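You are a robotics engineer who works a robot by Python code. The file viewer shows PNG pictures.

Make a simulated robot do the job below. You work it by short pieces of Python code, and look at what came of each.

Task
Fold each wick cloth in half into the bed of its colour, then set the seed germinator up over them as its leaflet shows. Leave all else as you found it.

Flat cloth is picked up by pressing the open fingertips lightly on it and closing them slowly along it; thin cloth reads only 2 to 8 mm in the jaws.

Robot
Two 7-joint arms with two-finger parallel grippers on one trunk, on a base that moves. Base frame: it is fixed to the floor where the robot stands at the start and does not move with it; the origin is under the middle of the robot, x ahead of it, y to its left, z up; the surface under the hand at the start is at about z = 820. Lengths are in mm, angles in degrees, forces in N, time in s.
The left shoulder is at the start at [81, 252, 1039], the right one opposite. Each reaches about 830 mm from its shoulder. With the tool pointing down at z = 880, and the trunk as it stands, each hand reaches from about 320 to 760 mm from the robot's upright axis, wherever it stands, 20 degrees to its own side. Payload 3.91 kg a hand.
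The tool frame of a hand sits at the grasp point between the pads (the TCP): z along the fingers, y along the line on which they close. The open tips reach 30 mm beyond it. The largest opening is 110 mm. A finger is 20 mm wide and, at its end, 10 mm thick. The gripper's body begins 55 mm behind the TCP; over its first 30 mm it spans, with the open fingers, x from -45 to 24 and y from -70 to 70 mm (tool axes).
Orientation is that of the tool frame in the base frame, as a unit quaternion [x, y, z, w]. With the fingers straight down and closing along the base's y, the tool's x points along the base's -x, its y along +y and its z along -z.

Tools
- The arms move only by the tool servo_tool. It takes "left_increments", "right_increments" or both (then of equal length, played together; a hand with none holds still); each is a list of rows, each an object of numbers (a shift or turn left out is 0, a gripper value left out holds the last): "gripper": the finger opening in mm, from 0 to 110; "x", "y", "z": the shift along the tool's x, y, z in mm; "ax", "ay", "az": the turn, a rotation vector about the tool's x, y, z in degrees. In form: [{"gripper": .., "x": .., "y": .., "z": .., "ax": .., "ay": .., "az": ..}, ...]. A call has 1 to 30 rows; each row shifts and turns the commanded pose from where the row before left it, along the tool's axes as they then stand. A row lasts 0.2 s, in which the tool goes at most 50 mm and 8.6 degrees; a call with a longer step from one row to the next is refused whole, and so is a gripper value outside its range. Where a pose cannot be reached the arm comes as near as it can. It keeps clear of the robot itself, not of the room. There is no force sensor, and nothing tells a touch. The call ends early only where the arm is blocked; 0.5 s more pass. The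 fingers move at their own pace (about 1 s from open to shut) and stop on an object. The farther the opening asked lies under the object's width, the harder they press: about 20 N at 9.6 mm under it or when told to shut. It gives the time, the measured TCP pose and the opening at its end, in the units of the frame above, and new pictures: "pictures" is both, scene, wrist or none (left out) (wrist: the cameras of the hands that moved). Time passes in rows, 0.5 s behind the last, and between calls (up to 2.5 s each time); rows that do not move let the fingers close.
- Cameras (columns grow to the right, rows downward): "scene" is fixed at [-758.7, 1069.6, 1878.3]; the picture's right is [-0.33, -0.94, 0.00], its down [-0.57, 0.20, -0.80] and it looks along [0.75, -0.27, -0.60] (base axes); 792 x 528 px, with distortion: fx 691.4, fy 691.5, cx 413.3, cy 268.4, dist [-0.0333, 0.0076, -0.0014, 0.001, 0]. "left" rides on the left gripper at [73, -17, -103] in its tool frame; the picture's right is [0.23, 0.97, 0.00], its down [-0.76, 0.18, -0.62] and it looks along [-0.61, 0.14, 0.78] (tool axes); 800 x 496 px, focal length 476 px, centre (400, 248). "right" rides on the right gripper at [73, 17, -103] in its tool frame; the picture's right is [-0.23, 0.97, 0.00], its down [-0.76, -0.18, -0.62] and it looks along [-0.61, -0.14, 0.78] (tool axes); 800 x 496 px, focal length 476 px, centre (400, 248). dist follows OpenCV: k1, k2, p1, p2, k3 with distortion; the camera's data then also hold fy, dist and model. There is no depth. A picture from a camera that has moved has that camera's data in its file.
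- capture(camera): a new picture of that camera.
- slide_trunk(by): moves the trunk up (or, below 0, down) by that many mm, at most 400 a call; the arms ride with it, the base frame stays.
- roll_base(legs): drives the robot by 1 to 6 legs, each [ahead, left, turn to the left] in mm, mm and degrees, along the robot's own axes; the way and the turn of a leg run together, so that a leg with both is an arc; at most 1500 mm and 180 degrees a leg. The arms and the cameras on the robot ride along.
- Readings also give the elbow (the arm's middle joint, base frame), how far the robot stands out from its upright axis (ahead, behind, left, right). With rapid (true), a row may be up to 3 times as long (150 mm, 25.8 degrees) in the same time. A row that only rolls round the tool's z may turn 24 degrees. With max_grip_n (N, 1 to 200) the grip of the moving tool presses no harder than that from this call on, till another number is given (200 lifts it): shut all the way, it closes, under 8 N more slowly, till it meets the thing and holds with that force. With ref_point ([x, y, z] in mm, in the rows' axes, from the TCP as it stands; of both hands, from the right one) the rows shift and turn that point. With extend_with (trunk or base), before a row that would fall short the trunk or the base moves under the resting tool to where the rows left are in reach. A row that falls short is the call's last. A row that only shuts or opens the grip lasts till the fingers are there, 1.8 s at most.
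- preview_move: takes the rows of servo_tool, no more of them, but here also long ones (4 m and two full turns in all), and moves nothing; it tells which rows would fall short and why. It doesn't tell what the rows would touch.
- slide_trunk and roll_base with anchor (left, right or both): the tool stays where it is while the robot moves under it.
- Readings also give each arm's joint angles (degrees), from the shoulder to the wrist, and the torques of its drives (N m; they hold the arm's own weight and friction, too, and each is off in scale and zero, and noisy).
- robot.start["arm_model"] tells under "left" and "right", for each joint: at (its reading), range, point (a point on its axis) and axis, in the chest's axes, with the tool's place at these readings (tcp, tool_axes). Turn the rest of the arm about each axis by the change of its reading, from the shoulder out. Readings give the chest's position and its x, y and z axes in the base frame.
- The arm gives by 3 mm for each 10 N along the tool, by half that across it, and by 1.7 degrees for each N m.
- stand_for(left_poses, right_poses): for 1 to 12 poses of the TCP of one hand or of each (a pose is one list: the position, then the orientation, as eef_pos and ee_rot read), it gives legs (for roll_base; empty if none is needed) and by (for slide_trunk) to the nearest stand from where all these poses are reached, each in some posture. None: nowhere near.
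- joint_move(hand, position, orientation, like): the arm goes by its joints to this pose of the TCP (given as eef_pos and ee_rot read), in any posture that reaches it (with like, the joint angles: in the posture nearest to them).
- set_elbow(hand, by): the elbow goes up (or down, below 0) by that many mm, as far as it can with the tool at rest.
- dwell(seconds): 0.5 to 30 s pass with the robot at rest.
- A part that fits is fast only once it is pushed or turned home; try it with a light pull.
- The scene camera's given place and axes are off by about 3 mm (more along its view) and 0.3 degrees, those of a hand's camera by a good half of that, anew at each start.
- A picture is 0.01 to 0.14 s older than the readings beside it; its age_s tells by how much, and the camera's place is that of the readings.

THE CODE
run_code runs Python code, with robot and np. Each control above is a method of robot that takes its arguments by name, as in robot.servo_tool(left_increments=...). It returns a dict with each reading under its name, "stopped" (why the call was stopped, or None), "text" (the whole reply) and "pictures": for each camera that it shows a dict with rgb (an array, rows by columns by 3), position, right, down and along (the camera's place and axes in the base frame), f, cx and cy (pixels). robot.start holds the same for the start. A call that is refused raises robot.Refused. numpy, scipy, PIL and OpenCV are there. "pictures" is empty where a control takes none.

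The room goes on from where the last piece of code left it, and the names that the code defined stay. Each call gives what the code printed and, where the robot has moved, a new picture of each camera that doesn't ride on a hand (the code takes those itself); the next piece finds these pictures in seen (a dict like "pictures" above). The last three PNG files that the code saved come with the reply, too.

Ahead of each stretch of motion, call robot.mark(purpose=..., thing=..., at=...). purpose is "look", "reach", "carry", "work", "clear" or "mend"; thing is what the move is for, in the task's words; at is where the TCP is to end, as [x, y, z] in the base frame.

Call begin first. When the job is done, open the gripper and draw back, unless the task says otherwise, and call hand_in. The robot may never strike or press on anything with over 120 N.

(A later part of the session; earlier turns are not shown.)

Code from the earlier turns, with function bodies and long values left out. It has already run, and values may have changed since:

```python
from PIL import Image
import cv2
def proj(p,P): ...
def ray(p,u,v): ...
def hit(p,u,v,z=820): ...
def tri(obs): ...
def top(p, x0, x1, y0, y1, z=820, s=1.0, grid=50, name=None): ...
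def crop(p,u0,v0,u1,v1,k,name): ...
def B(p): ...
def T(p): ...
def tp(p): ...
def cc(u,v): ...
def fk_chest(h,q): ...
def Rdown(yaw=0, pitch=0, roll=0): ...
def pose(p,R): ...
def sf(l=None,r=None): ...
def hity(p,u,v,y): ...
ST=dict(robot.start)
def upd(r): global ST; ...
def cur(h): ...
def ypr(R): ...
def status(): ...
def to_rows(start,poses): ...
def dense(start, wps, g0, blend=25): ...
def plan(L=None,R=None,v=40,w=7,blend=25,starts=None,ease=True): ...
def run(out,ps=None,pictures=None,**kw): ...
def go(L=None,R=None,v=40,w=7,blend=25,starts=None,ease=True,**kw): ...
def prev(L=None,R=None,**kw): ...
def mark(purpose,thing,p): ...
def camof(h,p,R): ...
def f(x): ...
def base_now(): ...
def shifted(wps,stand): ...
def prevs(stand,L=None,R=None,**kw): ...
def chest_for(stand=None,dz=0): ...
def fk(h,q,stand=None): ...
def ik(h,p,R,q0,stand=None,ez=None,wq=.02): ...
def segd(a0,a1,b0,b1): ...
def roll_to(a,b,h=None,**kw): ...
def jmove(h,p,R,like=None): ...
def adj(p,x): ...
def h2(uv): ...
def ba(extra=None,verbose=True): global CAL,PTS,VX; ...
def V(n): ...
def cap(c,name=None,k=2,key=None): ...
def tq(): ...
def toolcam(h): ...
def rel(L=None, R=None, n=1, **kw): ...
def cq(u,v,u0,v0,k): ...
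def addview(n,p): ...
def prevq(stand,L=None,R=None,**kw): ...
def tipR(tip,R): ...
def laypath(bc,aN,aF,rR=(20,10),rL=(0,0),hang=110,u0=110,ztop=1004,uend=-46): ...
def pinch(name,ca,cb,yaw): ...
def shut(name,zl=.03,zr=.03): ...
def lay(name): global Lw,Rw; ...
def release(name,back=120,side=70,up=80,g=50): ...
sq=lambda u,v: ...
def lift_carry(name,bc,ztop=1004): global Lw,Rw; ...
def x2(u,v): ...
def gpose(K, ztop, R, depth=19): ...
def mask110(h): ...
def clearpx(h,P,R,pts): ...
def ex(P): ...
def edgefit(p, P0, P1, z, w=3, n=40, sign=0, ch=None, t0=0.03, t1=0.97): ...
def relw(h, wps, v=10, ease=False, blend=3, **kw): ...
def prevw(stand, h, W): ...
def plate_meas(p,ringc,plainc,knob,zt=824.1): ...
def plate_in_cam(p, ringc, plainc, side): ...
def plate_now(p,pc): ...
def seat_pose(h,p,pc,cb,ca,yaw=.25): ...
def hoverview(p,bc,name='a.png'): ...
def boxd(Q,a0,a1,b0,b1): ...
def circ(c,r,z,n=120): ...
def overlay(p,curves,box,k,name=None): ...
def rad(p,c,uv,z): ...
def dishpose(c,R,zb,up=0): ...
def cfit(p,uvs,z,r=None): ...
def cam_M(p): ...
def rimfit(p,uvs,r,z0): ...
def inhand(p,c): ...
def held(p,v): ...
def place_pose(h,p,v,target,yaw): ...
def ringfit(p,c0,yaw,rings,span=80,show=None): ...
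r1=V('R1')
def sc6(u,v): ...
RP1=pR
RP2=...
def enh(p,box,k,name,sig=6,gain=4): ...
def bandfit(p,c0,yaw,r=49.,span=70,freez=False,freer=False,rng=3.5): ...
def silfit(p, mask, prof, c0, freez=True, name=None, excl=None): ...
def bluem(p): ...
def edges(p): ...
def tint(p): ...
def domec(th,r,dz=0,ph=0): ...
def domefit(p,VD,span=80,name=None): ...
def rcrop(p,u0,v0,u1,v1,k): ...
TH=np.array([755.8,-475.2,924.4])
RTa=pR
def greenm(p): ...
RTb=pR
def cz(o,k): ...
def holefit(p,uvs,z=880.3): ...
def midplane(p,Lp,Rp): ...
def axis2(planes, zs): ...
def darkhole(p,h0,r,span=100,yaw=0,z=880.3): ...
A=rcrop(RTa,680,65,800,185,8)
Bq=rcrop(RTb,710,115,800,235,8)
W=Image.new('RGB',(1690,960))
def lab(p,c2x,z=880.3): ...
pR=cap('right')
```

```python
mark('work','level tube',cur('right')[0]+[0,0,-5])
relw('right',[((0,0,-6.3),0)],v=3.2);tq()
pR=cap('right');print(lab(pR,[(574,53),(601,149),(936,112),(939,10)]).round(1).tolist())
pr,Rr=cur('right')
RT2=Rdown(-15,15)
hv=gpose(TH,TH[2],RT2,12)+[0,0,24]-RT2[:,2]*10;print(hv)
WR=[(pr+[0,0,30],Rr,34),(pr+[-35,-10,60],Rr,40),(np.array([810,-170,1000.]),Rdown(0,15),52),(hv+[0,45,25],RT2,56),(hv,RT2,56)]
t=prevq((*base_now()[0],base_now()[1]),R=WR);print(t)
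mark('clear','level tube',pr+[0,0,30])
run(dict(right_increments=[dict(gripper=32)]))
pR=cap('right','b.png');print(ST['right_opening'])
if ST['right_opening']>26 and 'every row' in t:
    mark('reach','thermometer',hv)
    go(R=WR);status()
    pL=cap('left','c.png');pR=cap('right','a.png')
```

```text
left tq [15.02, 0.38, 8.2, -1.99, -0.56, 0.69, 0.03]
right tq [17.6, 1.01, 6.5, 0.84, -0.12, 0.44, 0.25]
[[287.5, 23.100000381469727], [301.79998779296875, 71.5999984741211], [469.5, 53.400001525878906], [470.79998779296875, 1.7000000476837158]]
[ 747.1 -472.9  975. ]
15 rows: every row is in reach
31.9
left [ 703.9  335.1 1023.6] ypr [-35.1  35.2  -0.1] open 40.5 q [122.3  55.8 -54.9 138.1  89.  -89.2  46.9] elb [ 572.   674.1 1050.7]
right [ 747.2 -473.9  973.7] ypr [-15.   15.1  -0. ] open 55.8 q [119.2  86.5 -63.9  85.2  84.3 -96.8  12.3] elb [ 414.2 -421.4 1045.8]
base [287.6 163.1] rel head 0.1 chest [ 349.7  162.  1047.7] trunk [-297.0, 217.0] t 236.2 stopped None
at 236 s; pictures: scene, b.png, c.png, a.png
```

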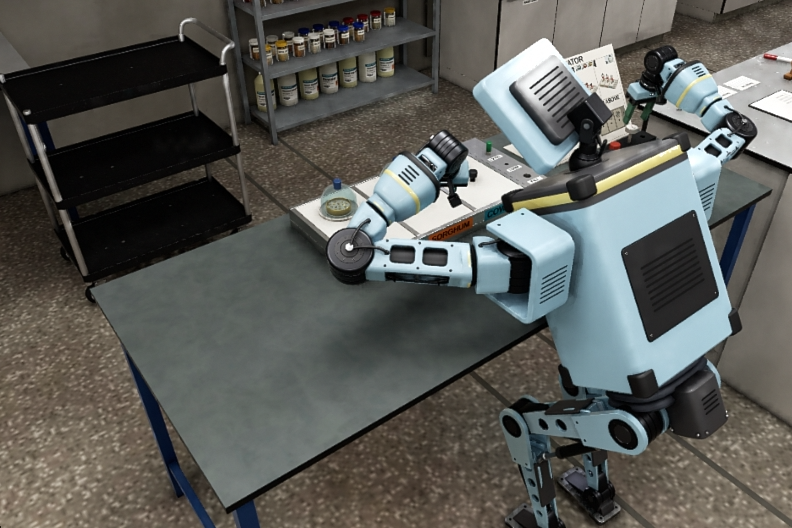

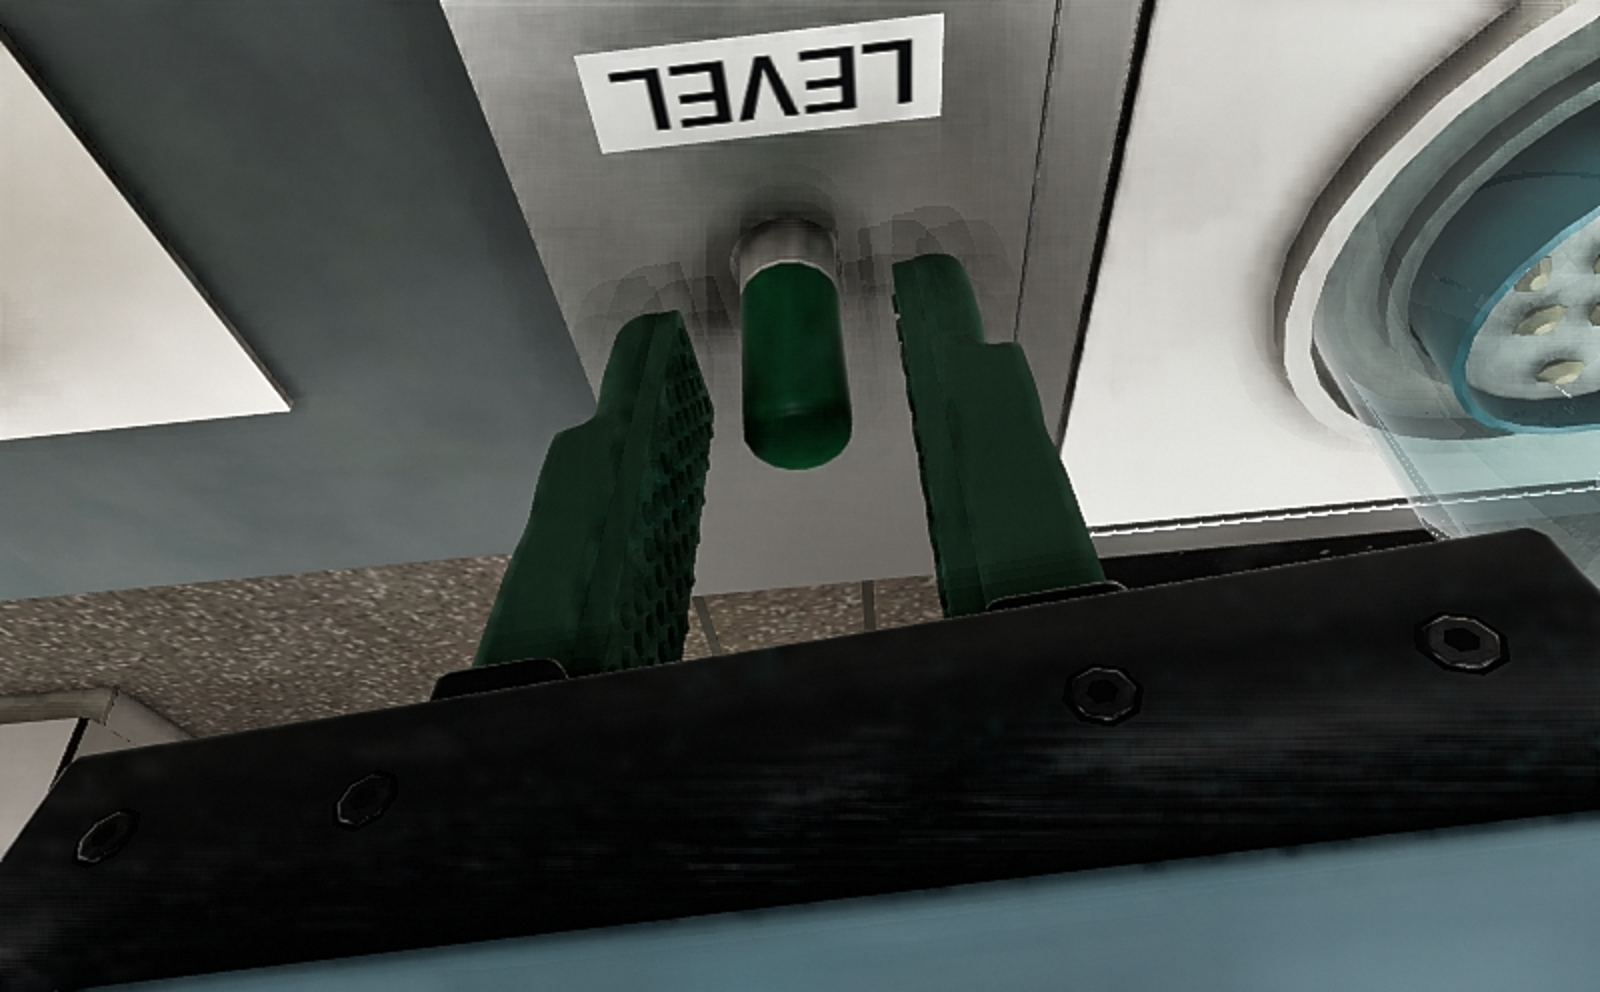

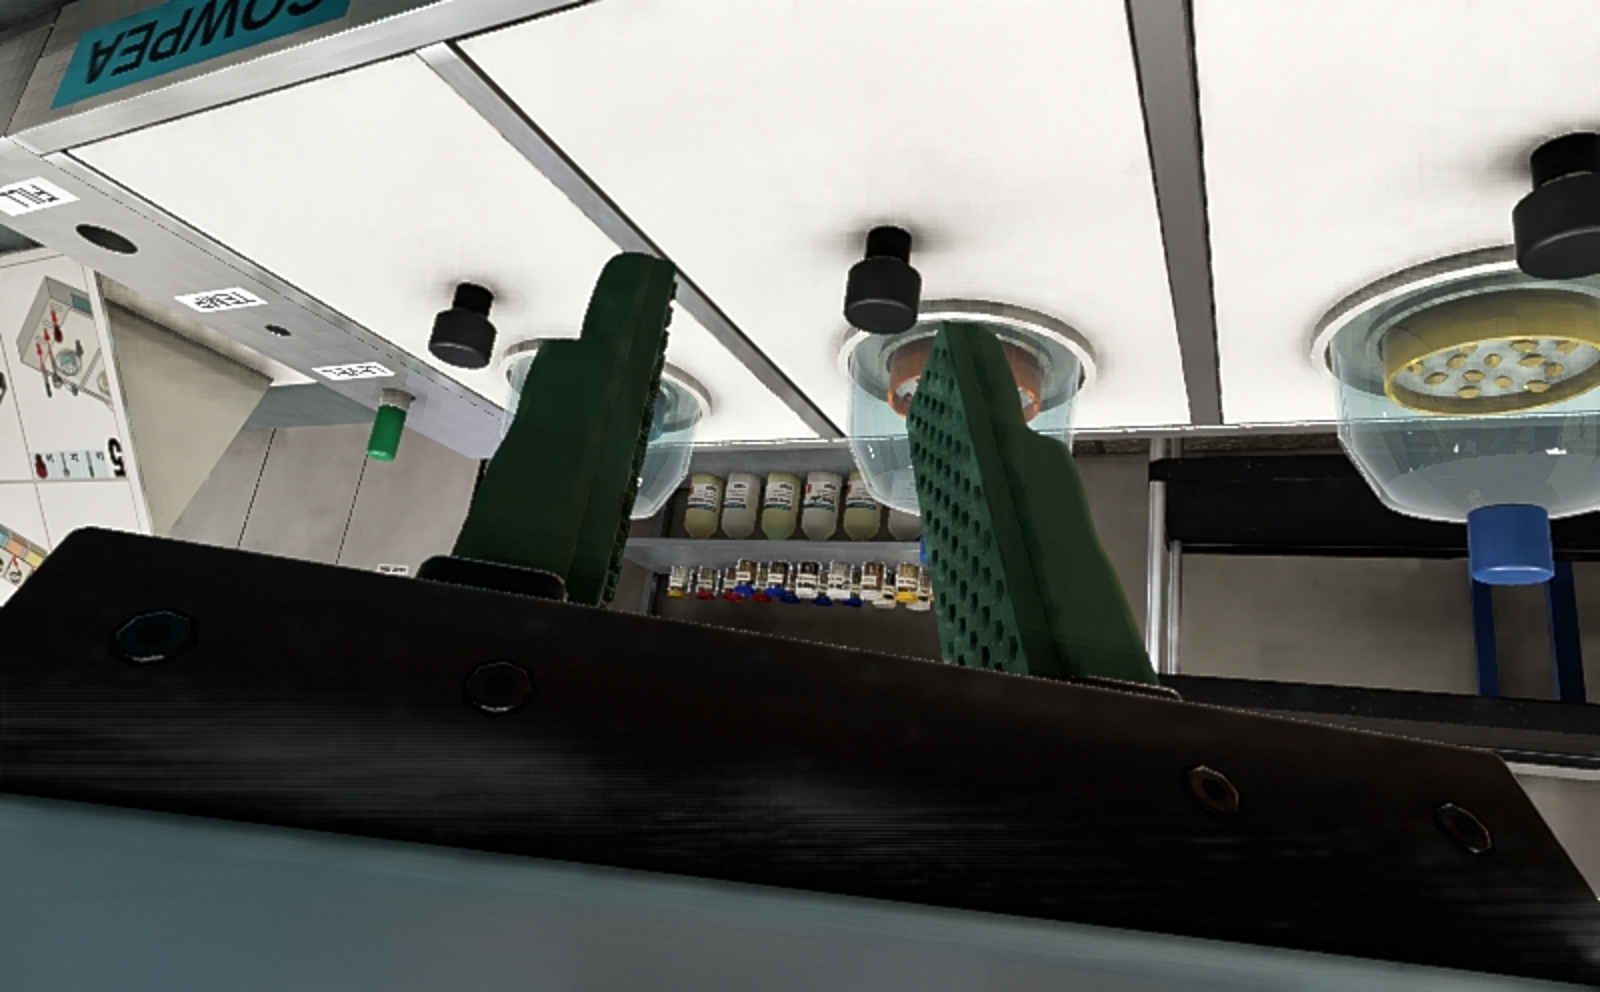

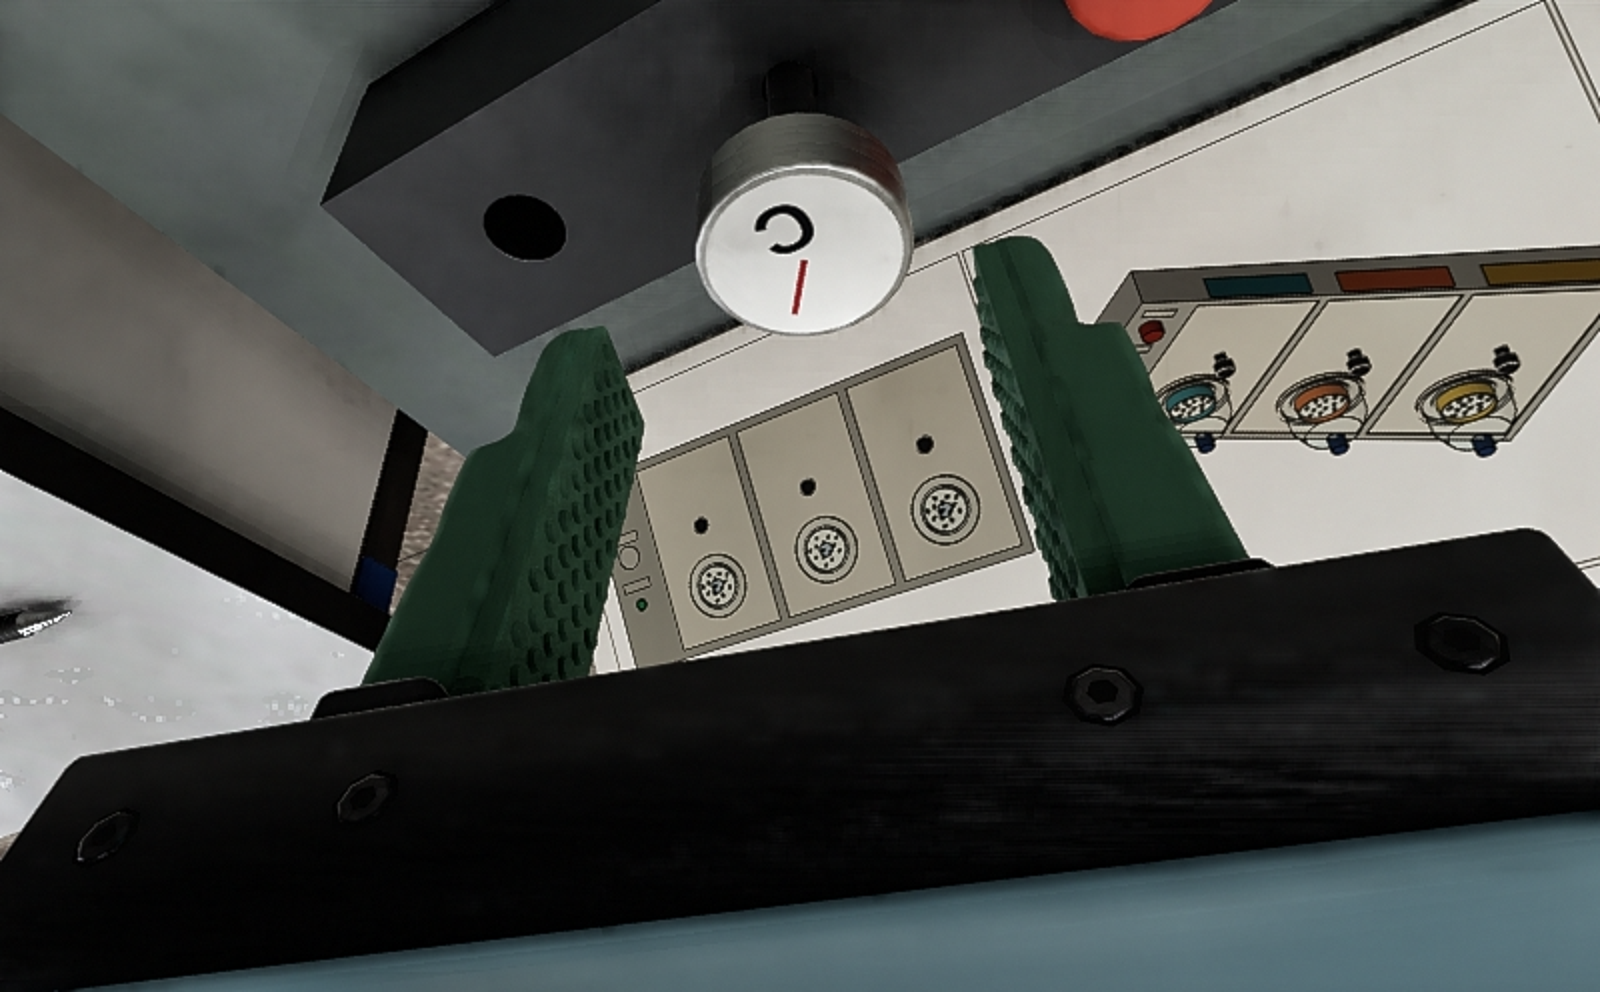

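```python
RHa=pR
uv=[(695,258),(720,198),(812,163),(885,190),(912,243),(880,308),(803,336),(725,310)]
print(cfit(pR,uv,923.4));print(tri([(pR,*h2((805,251))),(RP1,*h2((127,610))),(RP2,*h2((810,324))),(r1,*h2((774,176)))]))
print('hole',hit(pR,*h2((525,228)),871),'stem',hit(pR,*h2((791,86)),871))
c,_=cfit(pR,uv,923.4)
overlay(pR,[(circ(c,c[2],923.4,60),(255,0,0)),(circ(c,c[2],911,60),(255,255,0)),(circ(c,6.25,871,30),(0,255,0))],(330,15,470,180),7,'a.png')
```

```text
(array([ 757. , -474.2,   18.8]), np.float64(0.2234756876472943))
(array([ 755.4, -474.6,  924.5]), [1.4457903321303849, 0.11437219566225058, 0.5088910657094385, 0.96469519475965])
hole [ 756.3 -543.6  871. ] stem [ 755.8 -473.3  871. ]
at 236 s; pictures: a.png
```

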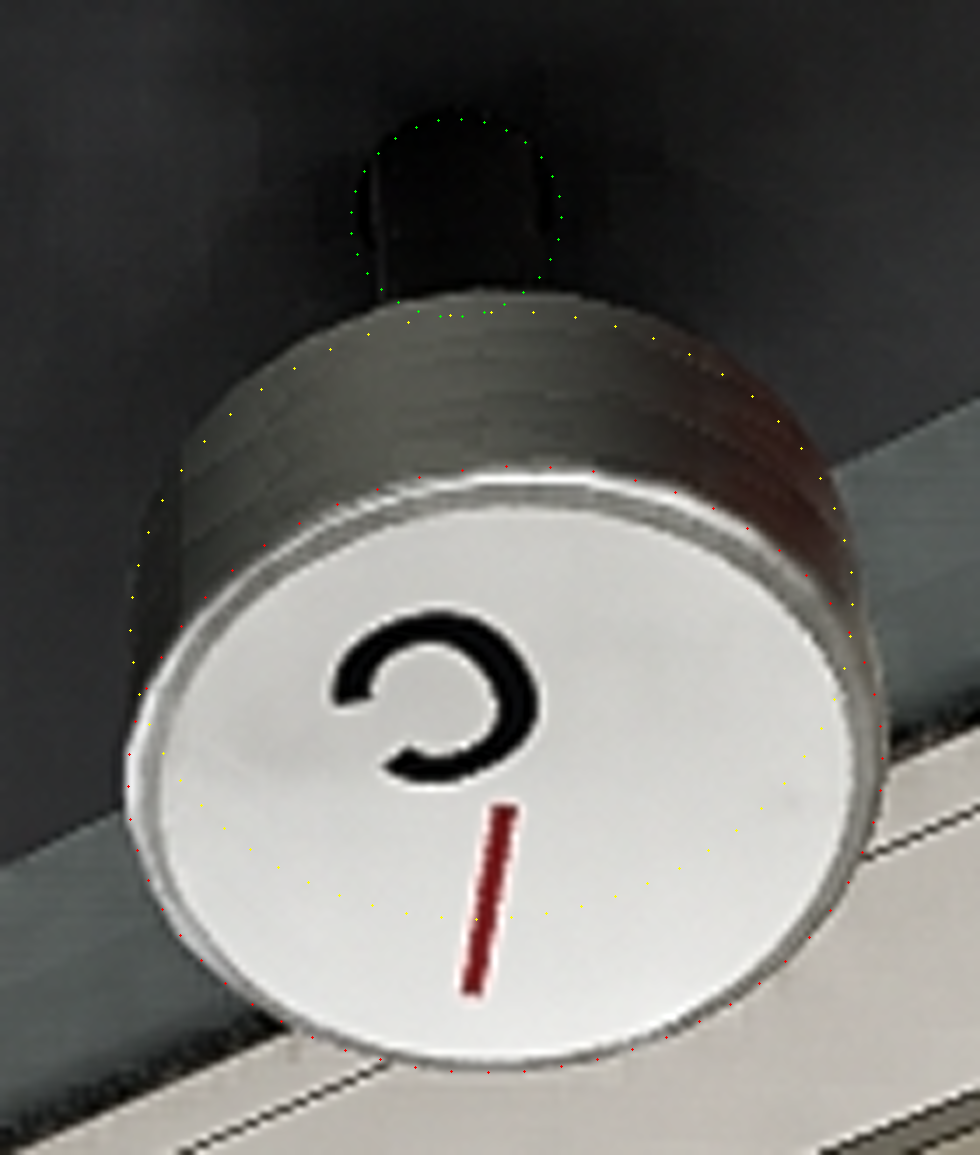

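```python
TH=np.array([756.9,-474.2,924.2])
g=gpose(TH,TH[2],RT2,17);print(g)
mark('reach','thermometer',g)
go(R=[(g+[0,0,14],RT2,54),(g,RT2,50)],v=14,blend=3)
pR=cap('right','a.png');RHb=pR
run(dict(right_increments=[dict(gripper=24)]))
status();tq()
pR=cap('right','b.png');RHc=pR
```

```text
[ 752.  -472.9  936.2]
left [ 703.9  335.1 1023.6] ypr [-35.1  35.2  -0.1] open 40.5 q [122.3  55.8 -54.9 138.1  89.  -89.2  46.9] elb [ 572.   674.1 1050.7]
right [ 751.7 -472.1  937.8] ypr [-15.   14.9  -0.1] open 36.6 q [114.8  87.9 -66.1  86.8  85.1 -90.5  13.2] elb [ 409.  -422.3 1041.2]
base [287.6 163.1] rel head 0.1 chest [ 349.7  161.9 1047.7] trunk [-298.0, 216.0] t 238.0 stopped None
left tq [15.49, 0.28, 8.22, -2.02, -0.53, 0.66, 0.02]
right tq [8.47, 2.85, 7.67, 0.09, -0.09, 0.48, 0.23]
at 238 s; pictures: scene, a.png, b.png
```

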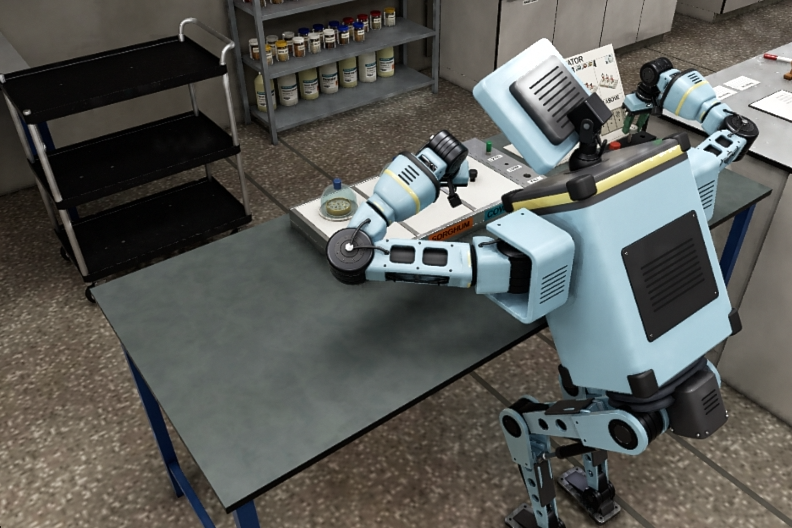

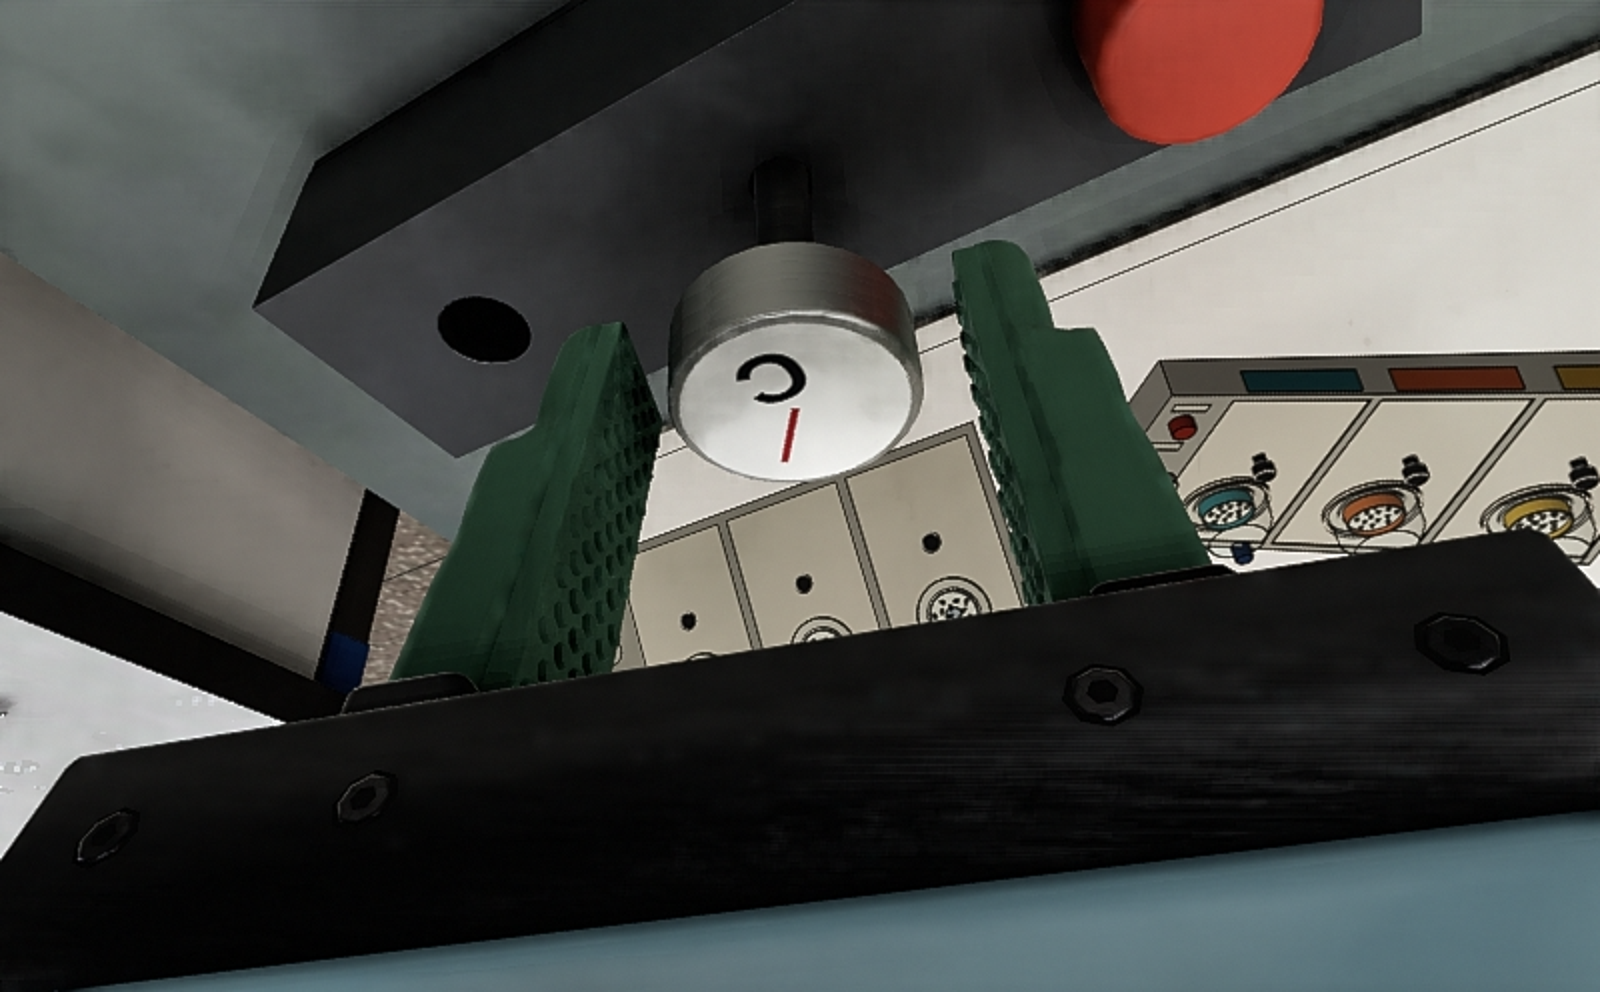

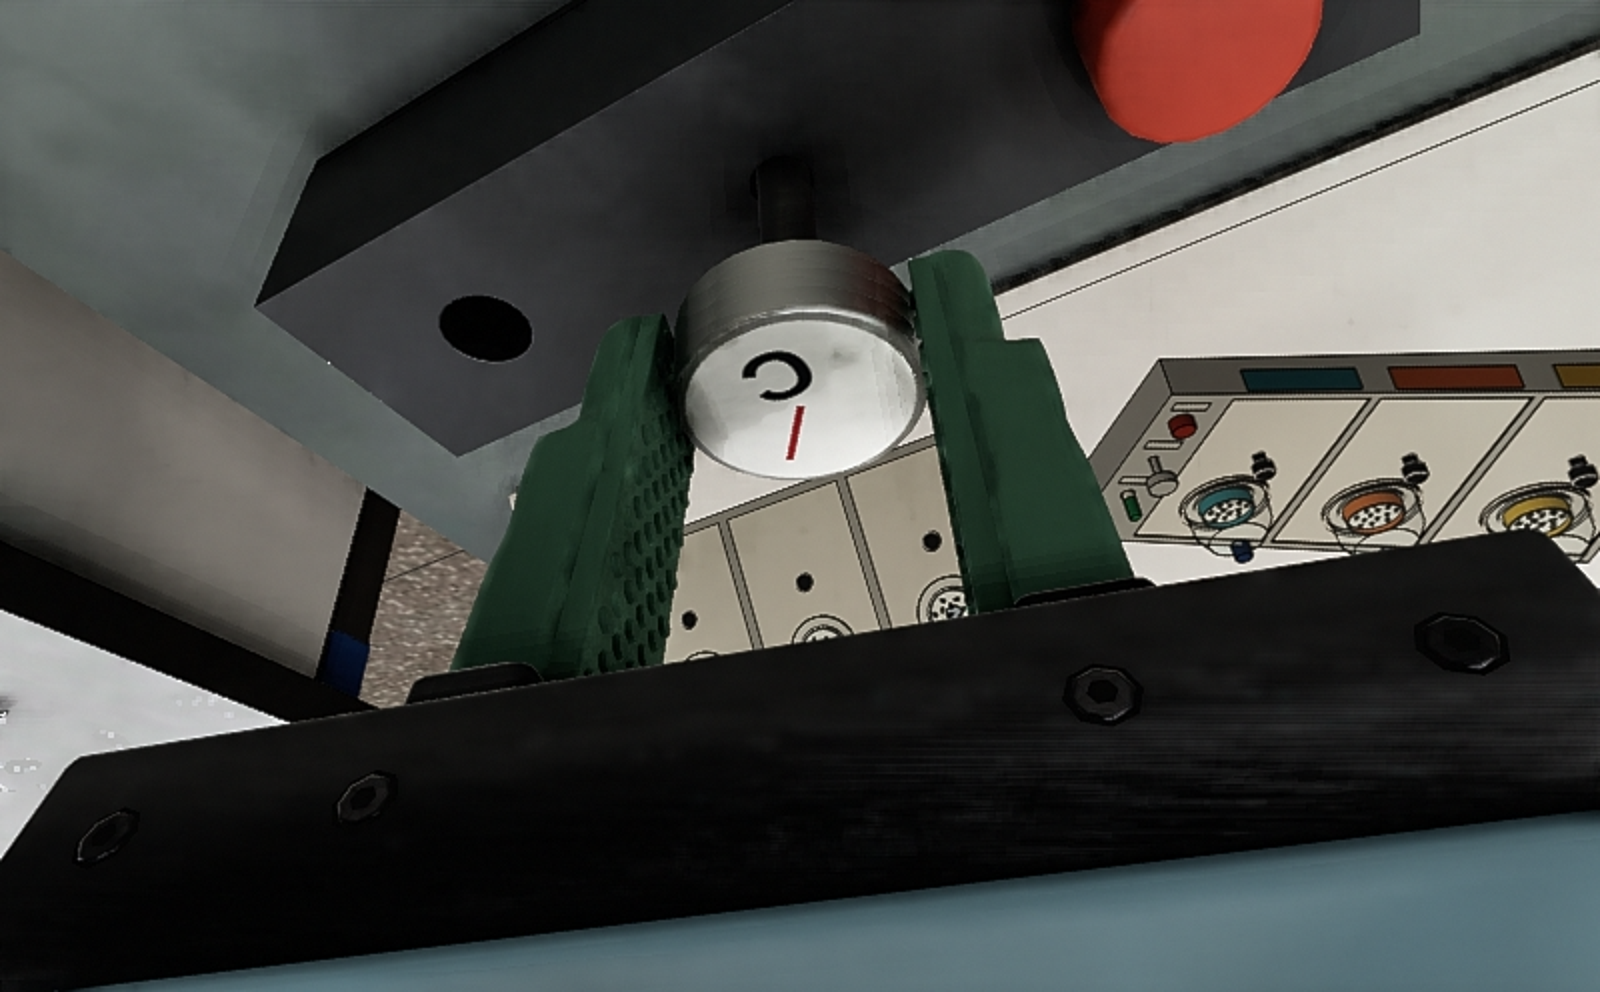

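```python
uv=[(675,405),(705,347),(808,309),(893,338),(926,390),(888,452),(805,479),(712,455)]
c,e=cfit(pR,uv,923.4);print(c,e)
VH=inhand(pR,np.array([c[0],c[1],924.2]));AXH=np.linalg.solve(cam_M(pR),[0,0,-1.])
hT=np.array([875.6,-58.8,880.3])
Pt,Rt=place_pose('right',pR,VH,hT+[0,0,106],-10);print(Pt)
pr,Rr=cur('right')
WR=[(pr+[0,0,60],Rr),(pr+[0,14,88],Rr),(np.array([775,-250,1024.]),Rdown(-12,15)),(Pt+[-18,-22,18],Rt),(Pt,Rt)]
t=prevq((*base_now()[0],base_now()[1]),R=WR,v=34);print(t)
if 'every row' in t:
    mark('carry','thermometer',Pt-[0,0,58])
    out,ps=plan(R=WR,v=34,blend=12)
    print([np.round(p[0]-pr,1).tolist() for p in ps['right'][:5]])
    run(out,ps);status()
    pR=cap('right','c.png');pL=cap('left')
    crop(pR,350,0,440,140,8,'a.png');crop(pL,100,150,160,255,11,'b.png')
```

```text
[ 759.4 -474.    18.5] 0.4181601807264137
[867.8 -57.6 999.9]
17 rows: every row is in reach
[[0.0, 0.0, 16.4], [0.0, 0.0, 49.1], [0.0, 10.1, 79.8], [2.9, 39.9, 87.8], [6.5, 72.4, 87.5]]
left [ 704.   335.1 1023.6] ypr [-35.1  35.2  -0.1] open 40.5 q [123.8  55.9 -55.5 137.8  89.8 -89.   46.9] elb [ 572.   674.1 1050.7]
right [ 867.6  -58.1 1001.3] ypr [-10.   14.6   0. ] open 36.2 q [ 134.6   39.5  -79.1   94.4   86.2 -100.8   63.9] elb [ 635.9 -279.3 1086.8]
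base [287.6 163.1] rel head 0.1 chest [ 350.5  161.7 1043.9] trunk [-298.0, 216.0] t 242.0 stopped None
at 242 s; pictures: scene, c.png, a.png, b.png
```

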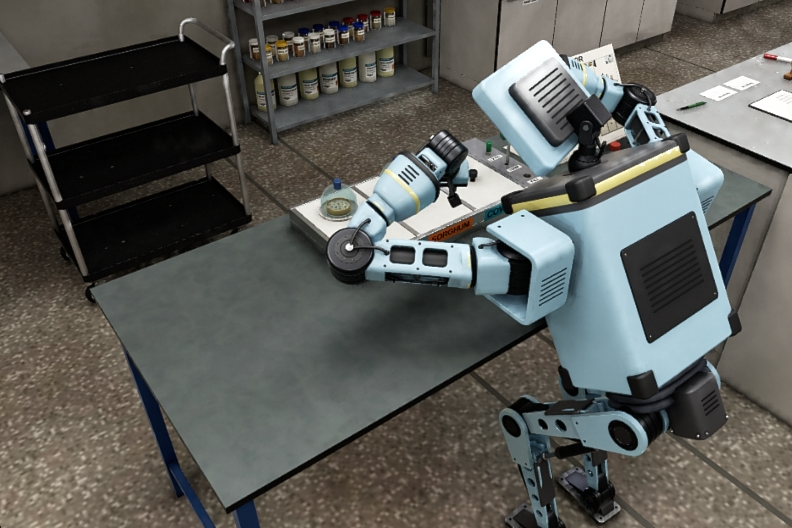

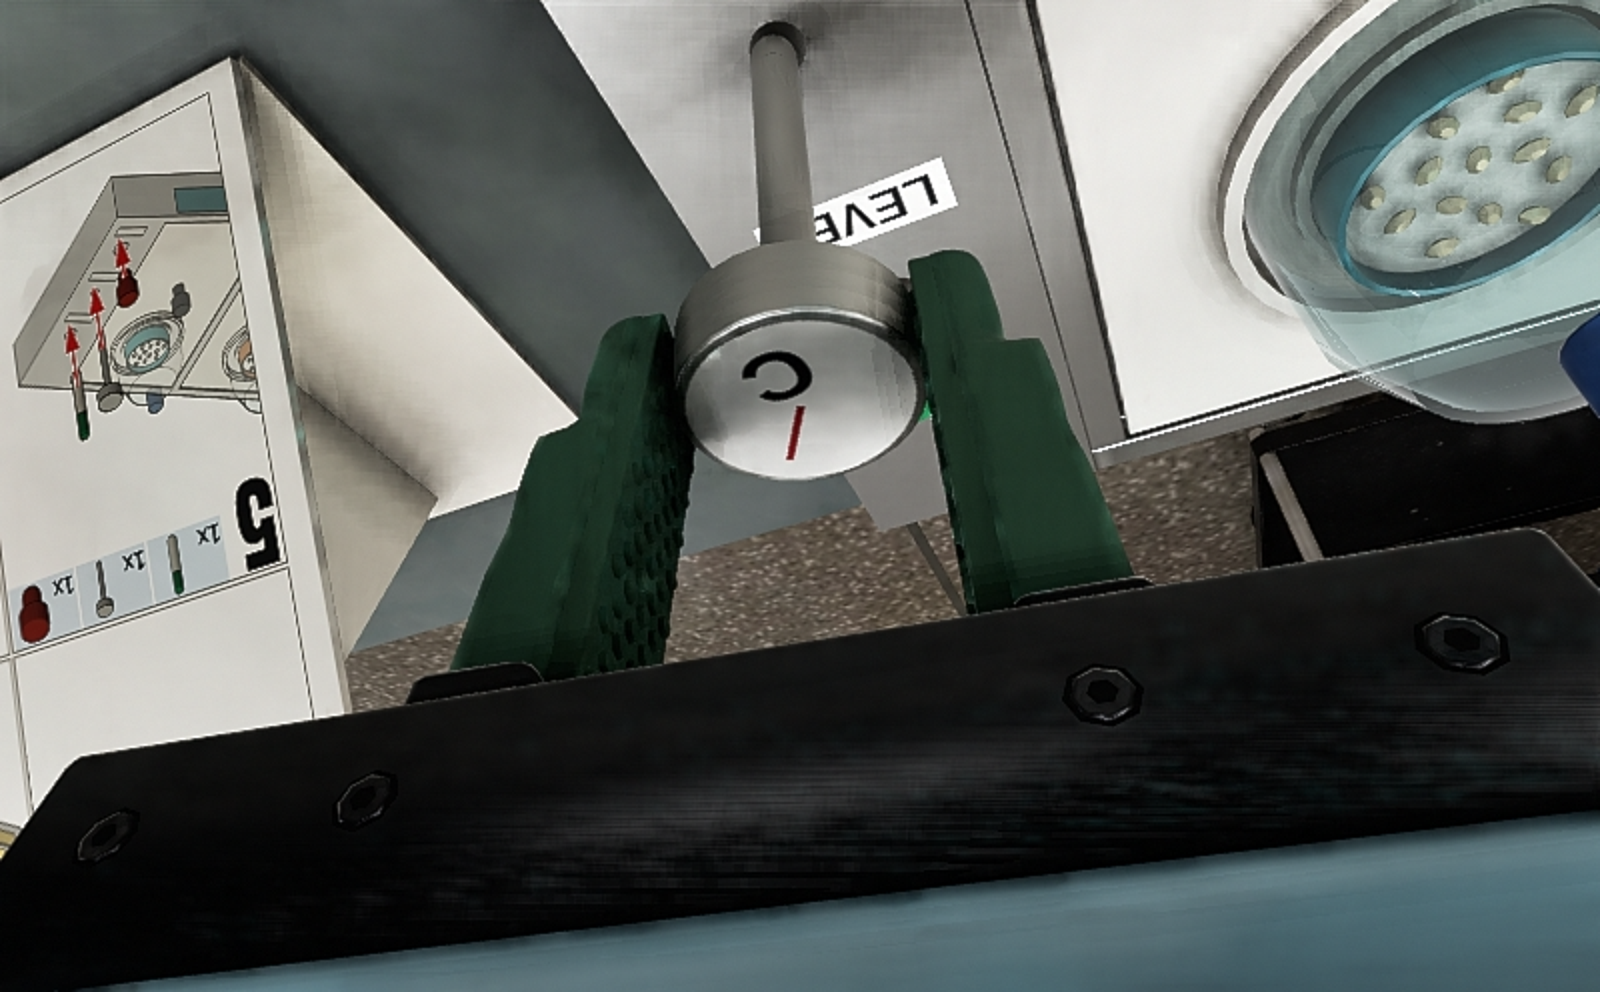

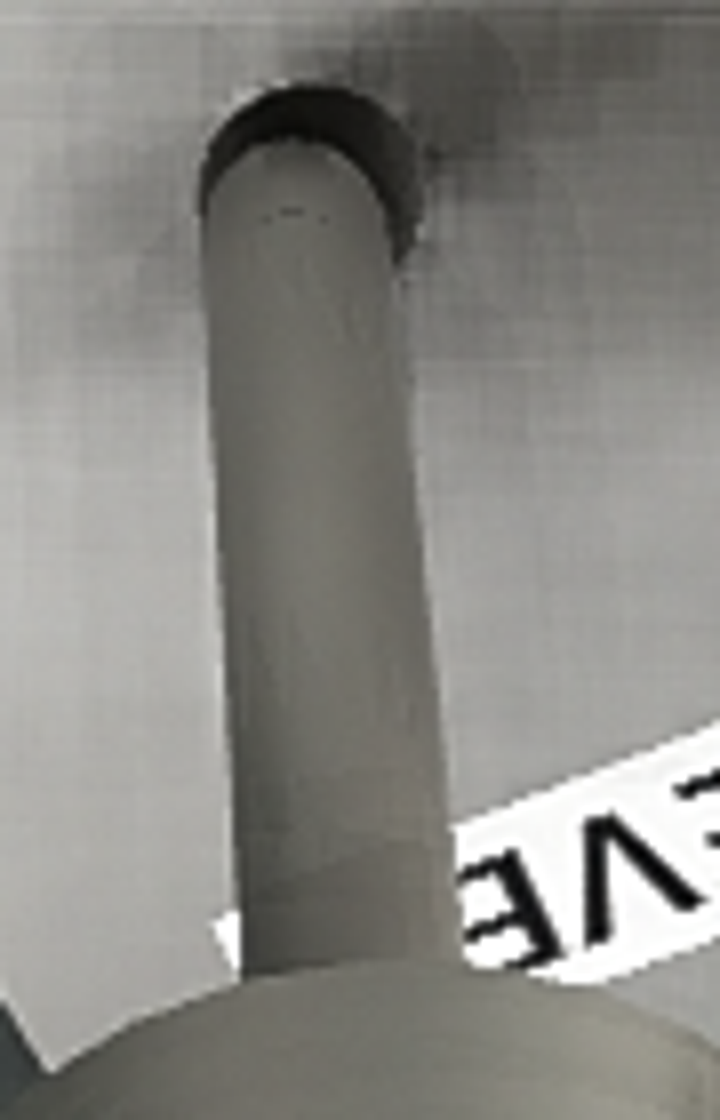

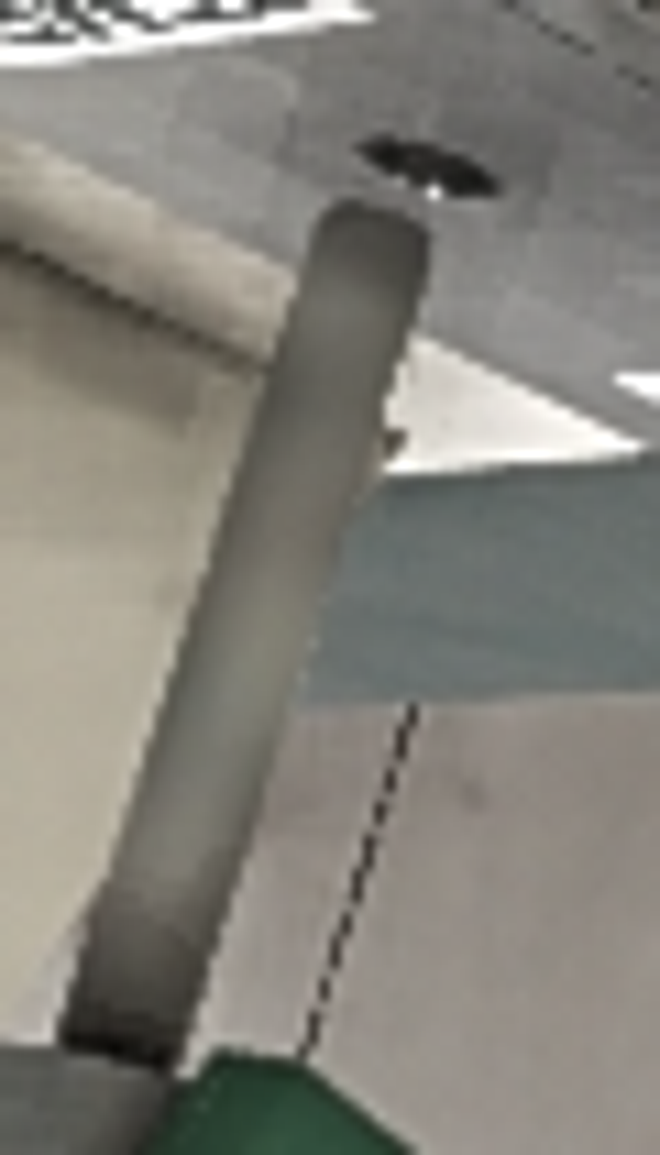

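```python
cR=cz((350,0),8);cL=cz((100,150),11)
HR=holefit(pR,[cR(*x) for x in [(198,210),(208,150),(250,103),(310,85),(365,97),(408,140),(422,200),(412,255)]]);print('hole R',HR)
HL=hit(pL,*cL(428,166),880.3);print('hole L',HL)
nR,aR=midplane(pR,[cR(*x) for x in [(201,260),(221,620),(242,960)]],[cR(*x) for x in [(393,260),(432,620),(463,950)]])
nL,aL=midplane(pL,[cL(*x) for x in [(308,245),(255,400),(172,670),(65,1020)]],[cL(*x) for x in [(428,270),(388,410),(305,690),(190,1040)]])
oR=pR['position']-[HR[0],HR[1],880.3];oL=pL['position']-HL
A0,A1=axis2([(nR,oR),(nL,oL)],[7,90]);print('axis rel hole',A0,A1)
top_=held(pR,VH);ax=cam_M(pR)@AXH
print('model',top_-[HR[0],HR[1],880.3],top_+ax*100-[HR[0],HR[1],880.3])
d=ray(pL,*cL(380,214));print('bottom z from left',oL[2]+d[2]*np.linalg.norm(oL[:2]-A0[:2])/np.linalg.norm(d[:2]))
```

```text
hole R [877.2 -60.2   6.2]
hole L [877.2 -63.6 880.3]
axis rel hole [-2.7 -0.1  7. ] [-1.7 -0.2 90. ]
model [ -1.8  -0.  106.7] [-2.2  0.4  6.7]
bottom z from left 6.416535901833157
at 242 s; pictures: none, as the robot has not moved
```

```python
VHb=inhand(pR,np.array([HR[0],HR[1],880.3])+[A0[0],A0[1],6.4])
relw('right',[((2.5,.1,-3),0)],v=2.2,blend=1)
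status();tq()
pR=cap('right');pL=cap('left')
H=darkhole(pR,np.array([HR[0],HR[1]]),6.25,yaw=-10,span=70)
print('stem end - hole',held(pR,VHb)-H)
overlay(pR,[(circ(H,6.25,H[2],30),(255,0,0))],(350,0,440,80),8,'a.png')
crop(pL,100,150,160,200,14,'b.png')
```

```text
left [ 703.9  335.1 1023.6] ypr [-35.1  35.2  -0.1] open 40.5 q [123.8  55.9 -55.5 137.8  89.8 -89.   46.9] elb [ 572.8  675.7 1050.1]
right [870.8 -57.2 997.8] ypr [-10.   14.6   0. ] open 36.2 q [ 134.3   39.2  -79.2   93.7   85.8 -100.5   63.5] elb [ 638.6 -277.9 1084. ]
base [287.6 163.1] rel head 0.1 chest [ 350.5  161.7 1043.9] trunk [-294.0, 221.0] t 242.9 stopped None
left tq [15.56, 0.18, 8.25, -2.13, -0.53, 0.66, 0.02]
right tq [17.15, -0.36, 7.67, -0.93, -0.34, 0.4, 0.24]
hole [875.5 -60. ] n 41 med 0.02
stem end - hole [ 1.2 -0.4  2.9]
at 243 s; pictures: scene, a.png, b.png
```

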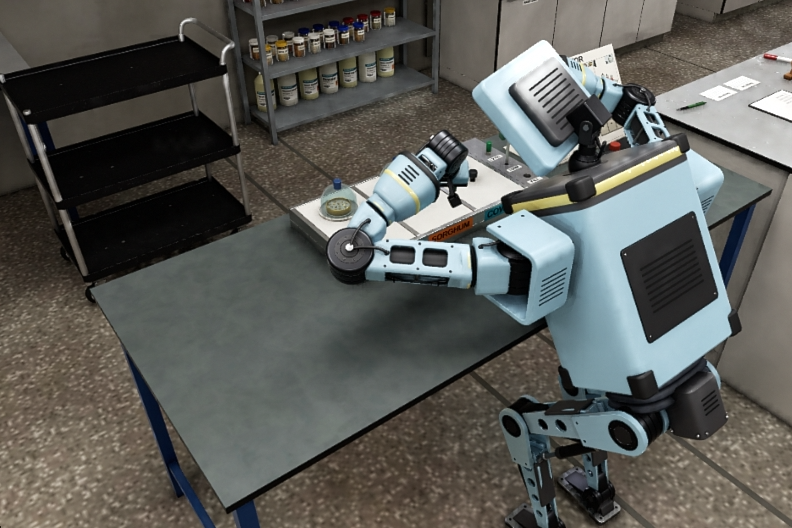

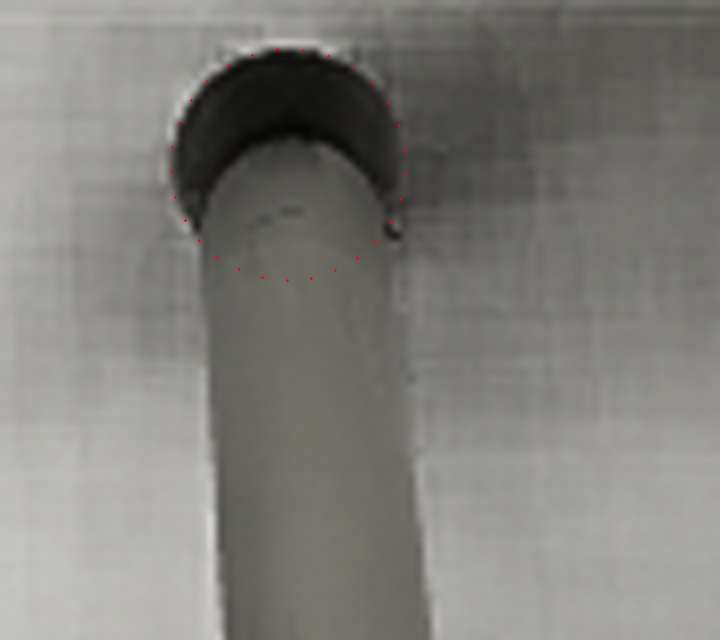

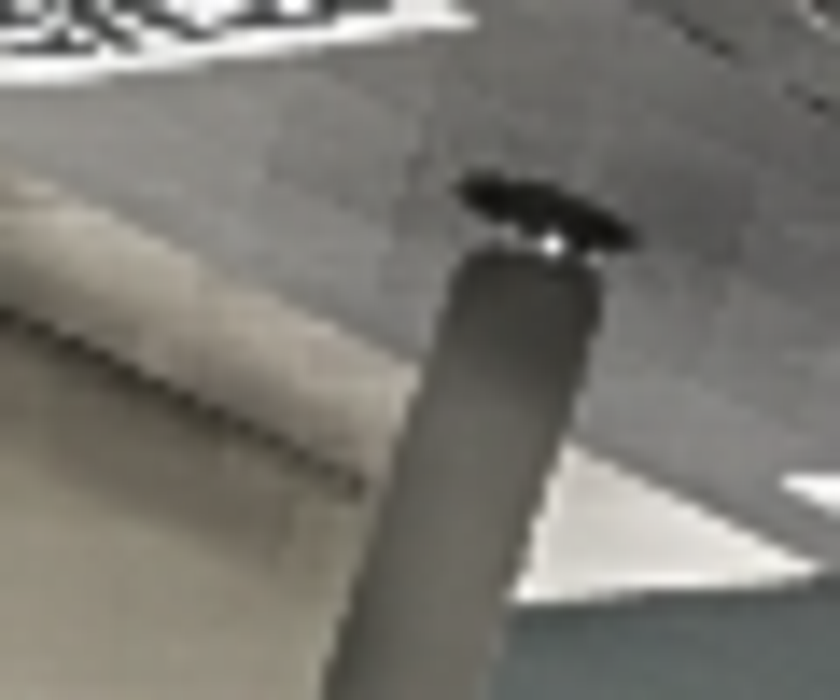

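```python
t0=ST['right_joint torques'][0]
relw('right',[((-.7,.3,-1.5),0),((-.7,.3,-8),0)],v=2.9,blend=.3);tq()
pR=cap('right');H=darkhole(pR,H,6.25,yaw=-10,span=60);d=held(pR,VHb)-H;print('stem end - hole',d)
if abs(ST['right_joint torques'][0]-t0)<1.2:
    P,Rr=cur('right');s=np.array([-.2,0,0])
    zs=[-5,-14,-24,-33,-39,-43,-45.5,-47]
    run({'right_increments':to_rows(cur('right'),[(P+s+[0,0,z],Rr,None) for z in zs])});status();tq();print(cur('right')[0]-P)
pR=cap('right','a.png');pL=cap('left')
crop(pL,100,150,160,255,11,'b.png')
```

```text
left tq [15.36, 0.05, 8.18, -2.04, -0.54, 0.66, 0.03]
right tq [17.23, 0.32, 7.81, -0.8, -0.28, 0.42, 0.23]
hole [876.1 -60. ] n 41 med 0.04
stem end - hole [ 0.6  0.4 -4.9]
left [ 703.8  335.1 1023.7] ypr [-35.1  35.2  -0.1] open 40.5 q [122.8  56.2 -56.1 138.2  88.9 -88.4  46.8] elb [ 570.6  675.  1053.6]
right [871.4 -56.5 942.6] ypr [-10.2  14.9  -0.1] open 36.2 q [128.2  40.9 -81.3  97.4  81.4 -95.2  65.3] elb [ 636.4 -289.  1065.4]
base [287.6 163.1] rel head 0.1 chest [ 349.5  161.6 1049.5] trunk [-300.0, 214.0] t 245.6 stopped None
left tq [15.08, 0.09, 8.27, -1.87, -0.55, 0.68, 0.01]
right tq [15.48, 0.68, 7.0, -0.5, -0.29, 0.47, 0.25]
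[  1.5  -0.5 -47.4]
at 246 s; pictures: scene, a.png, b.png
```

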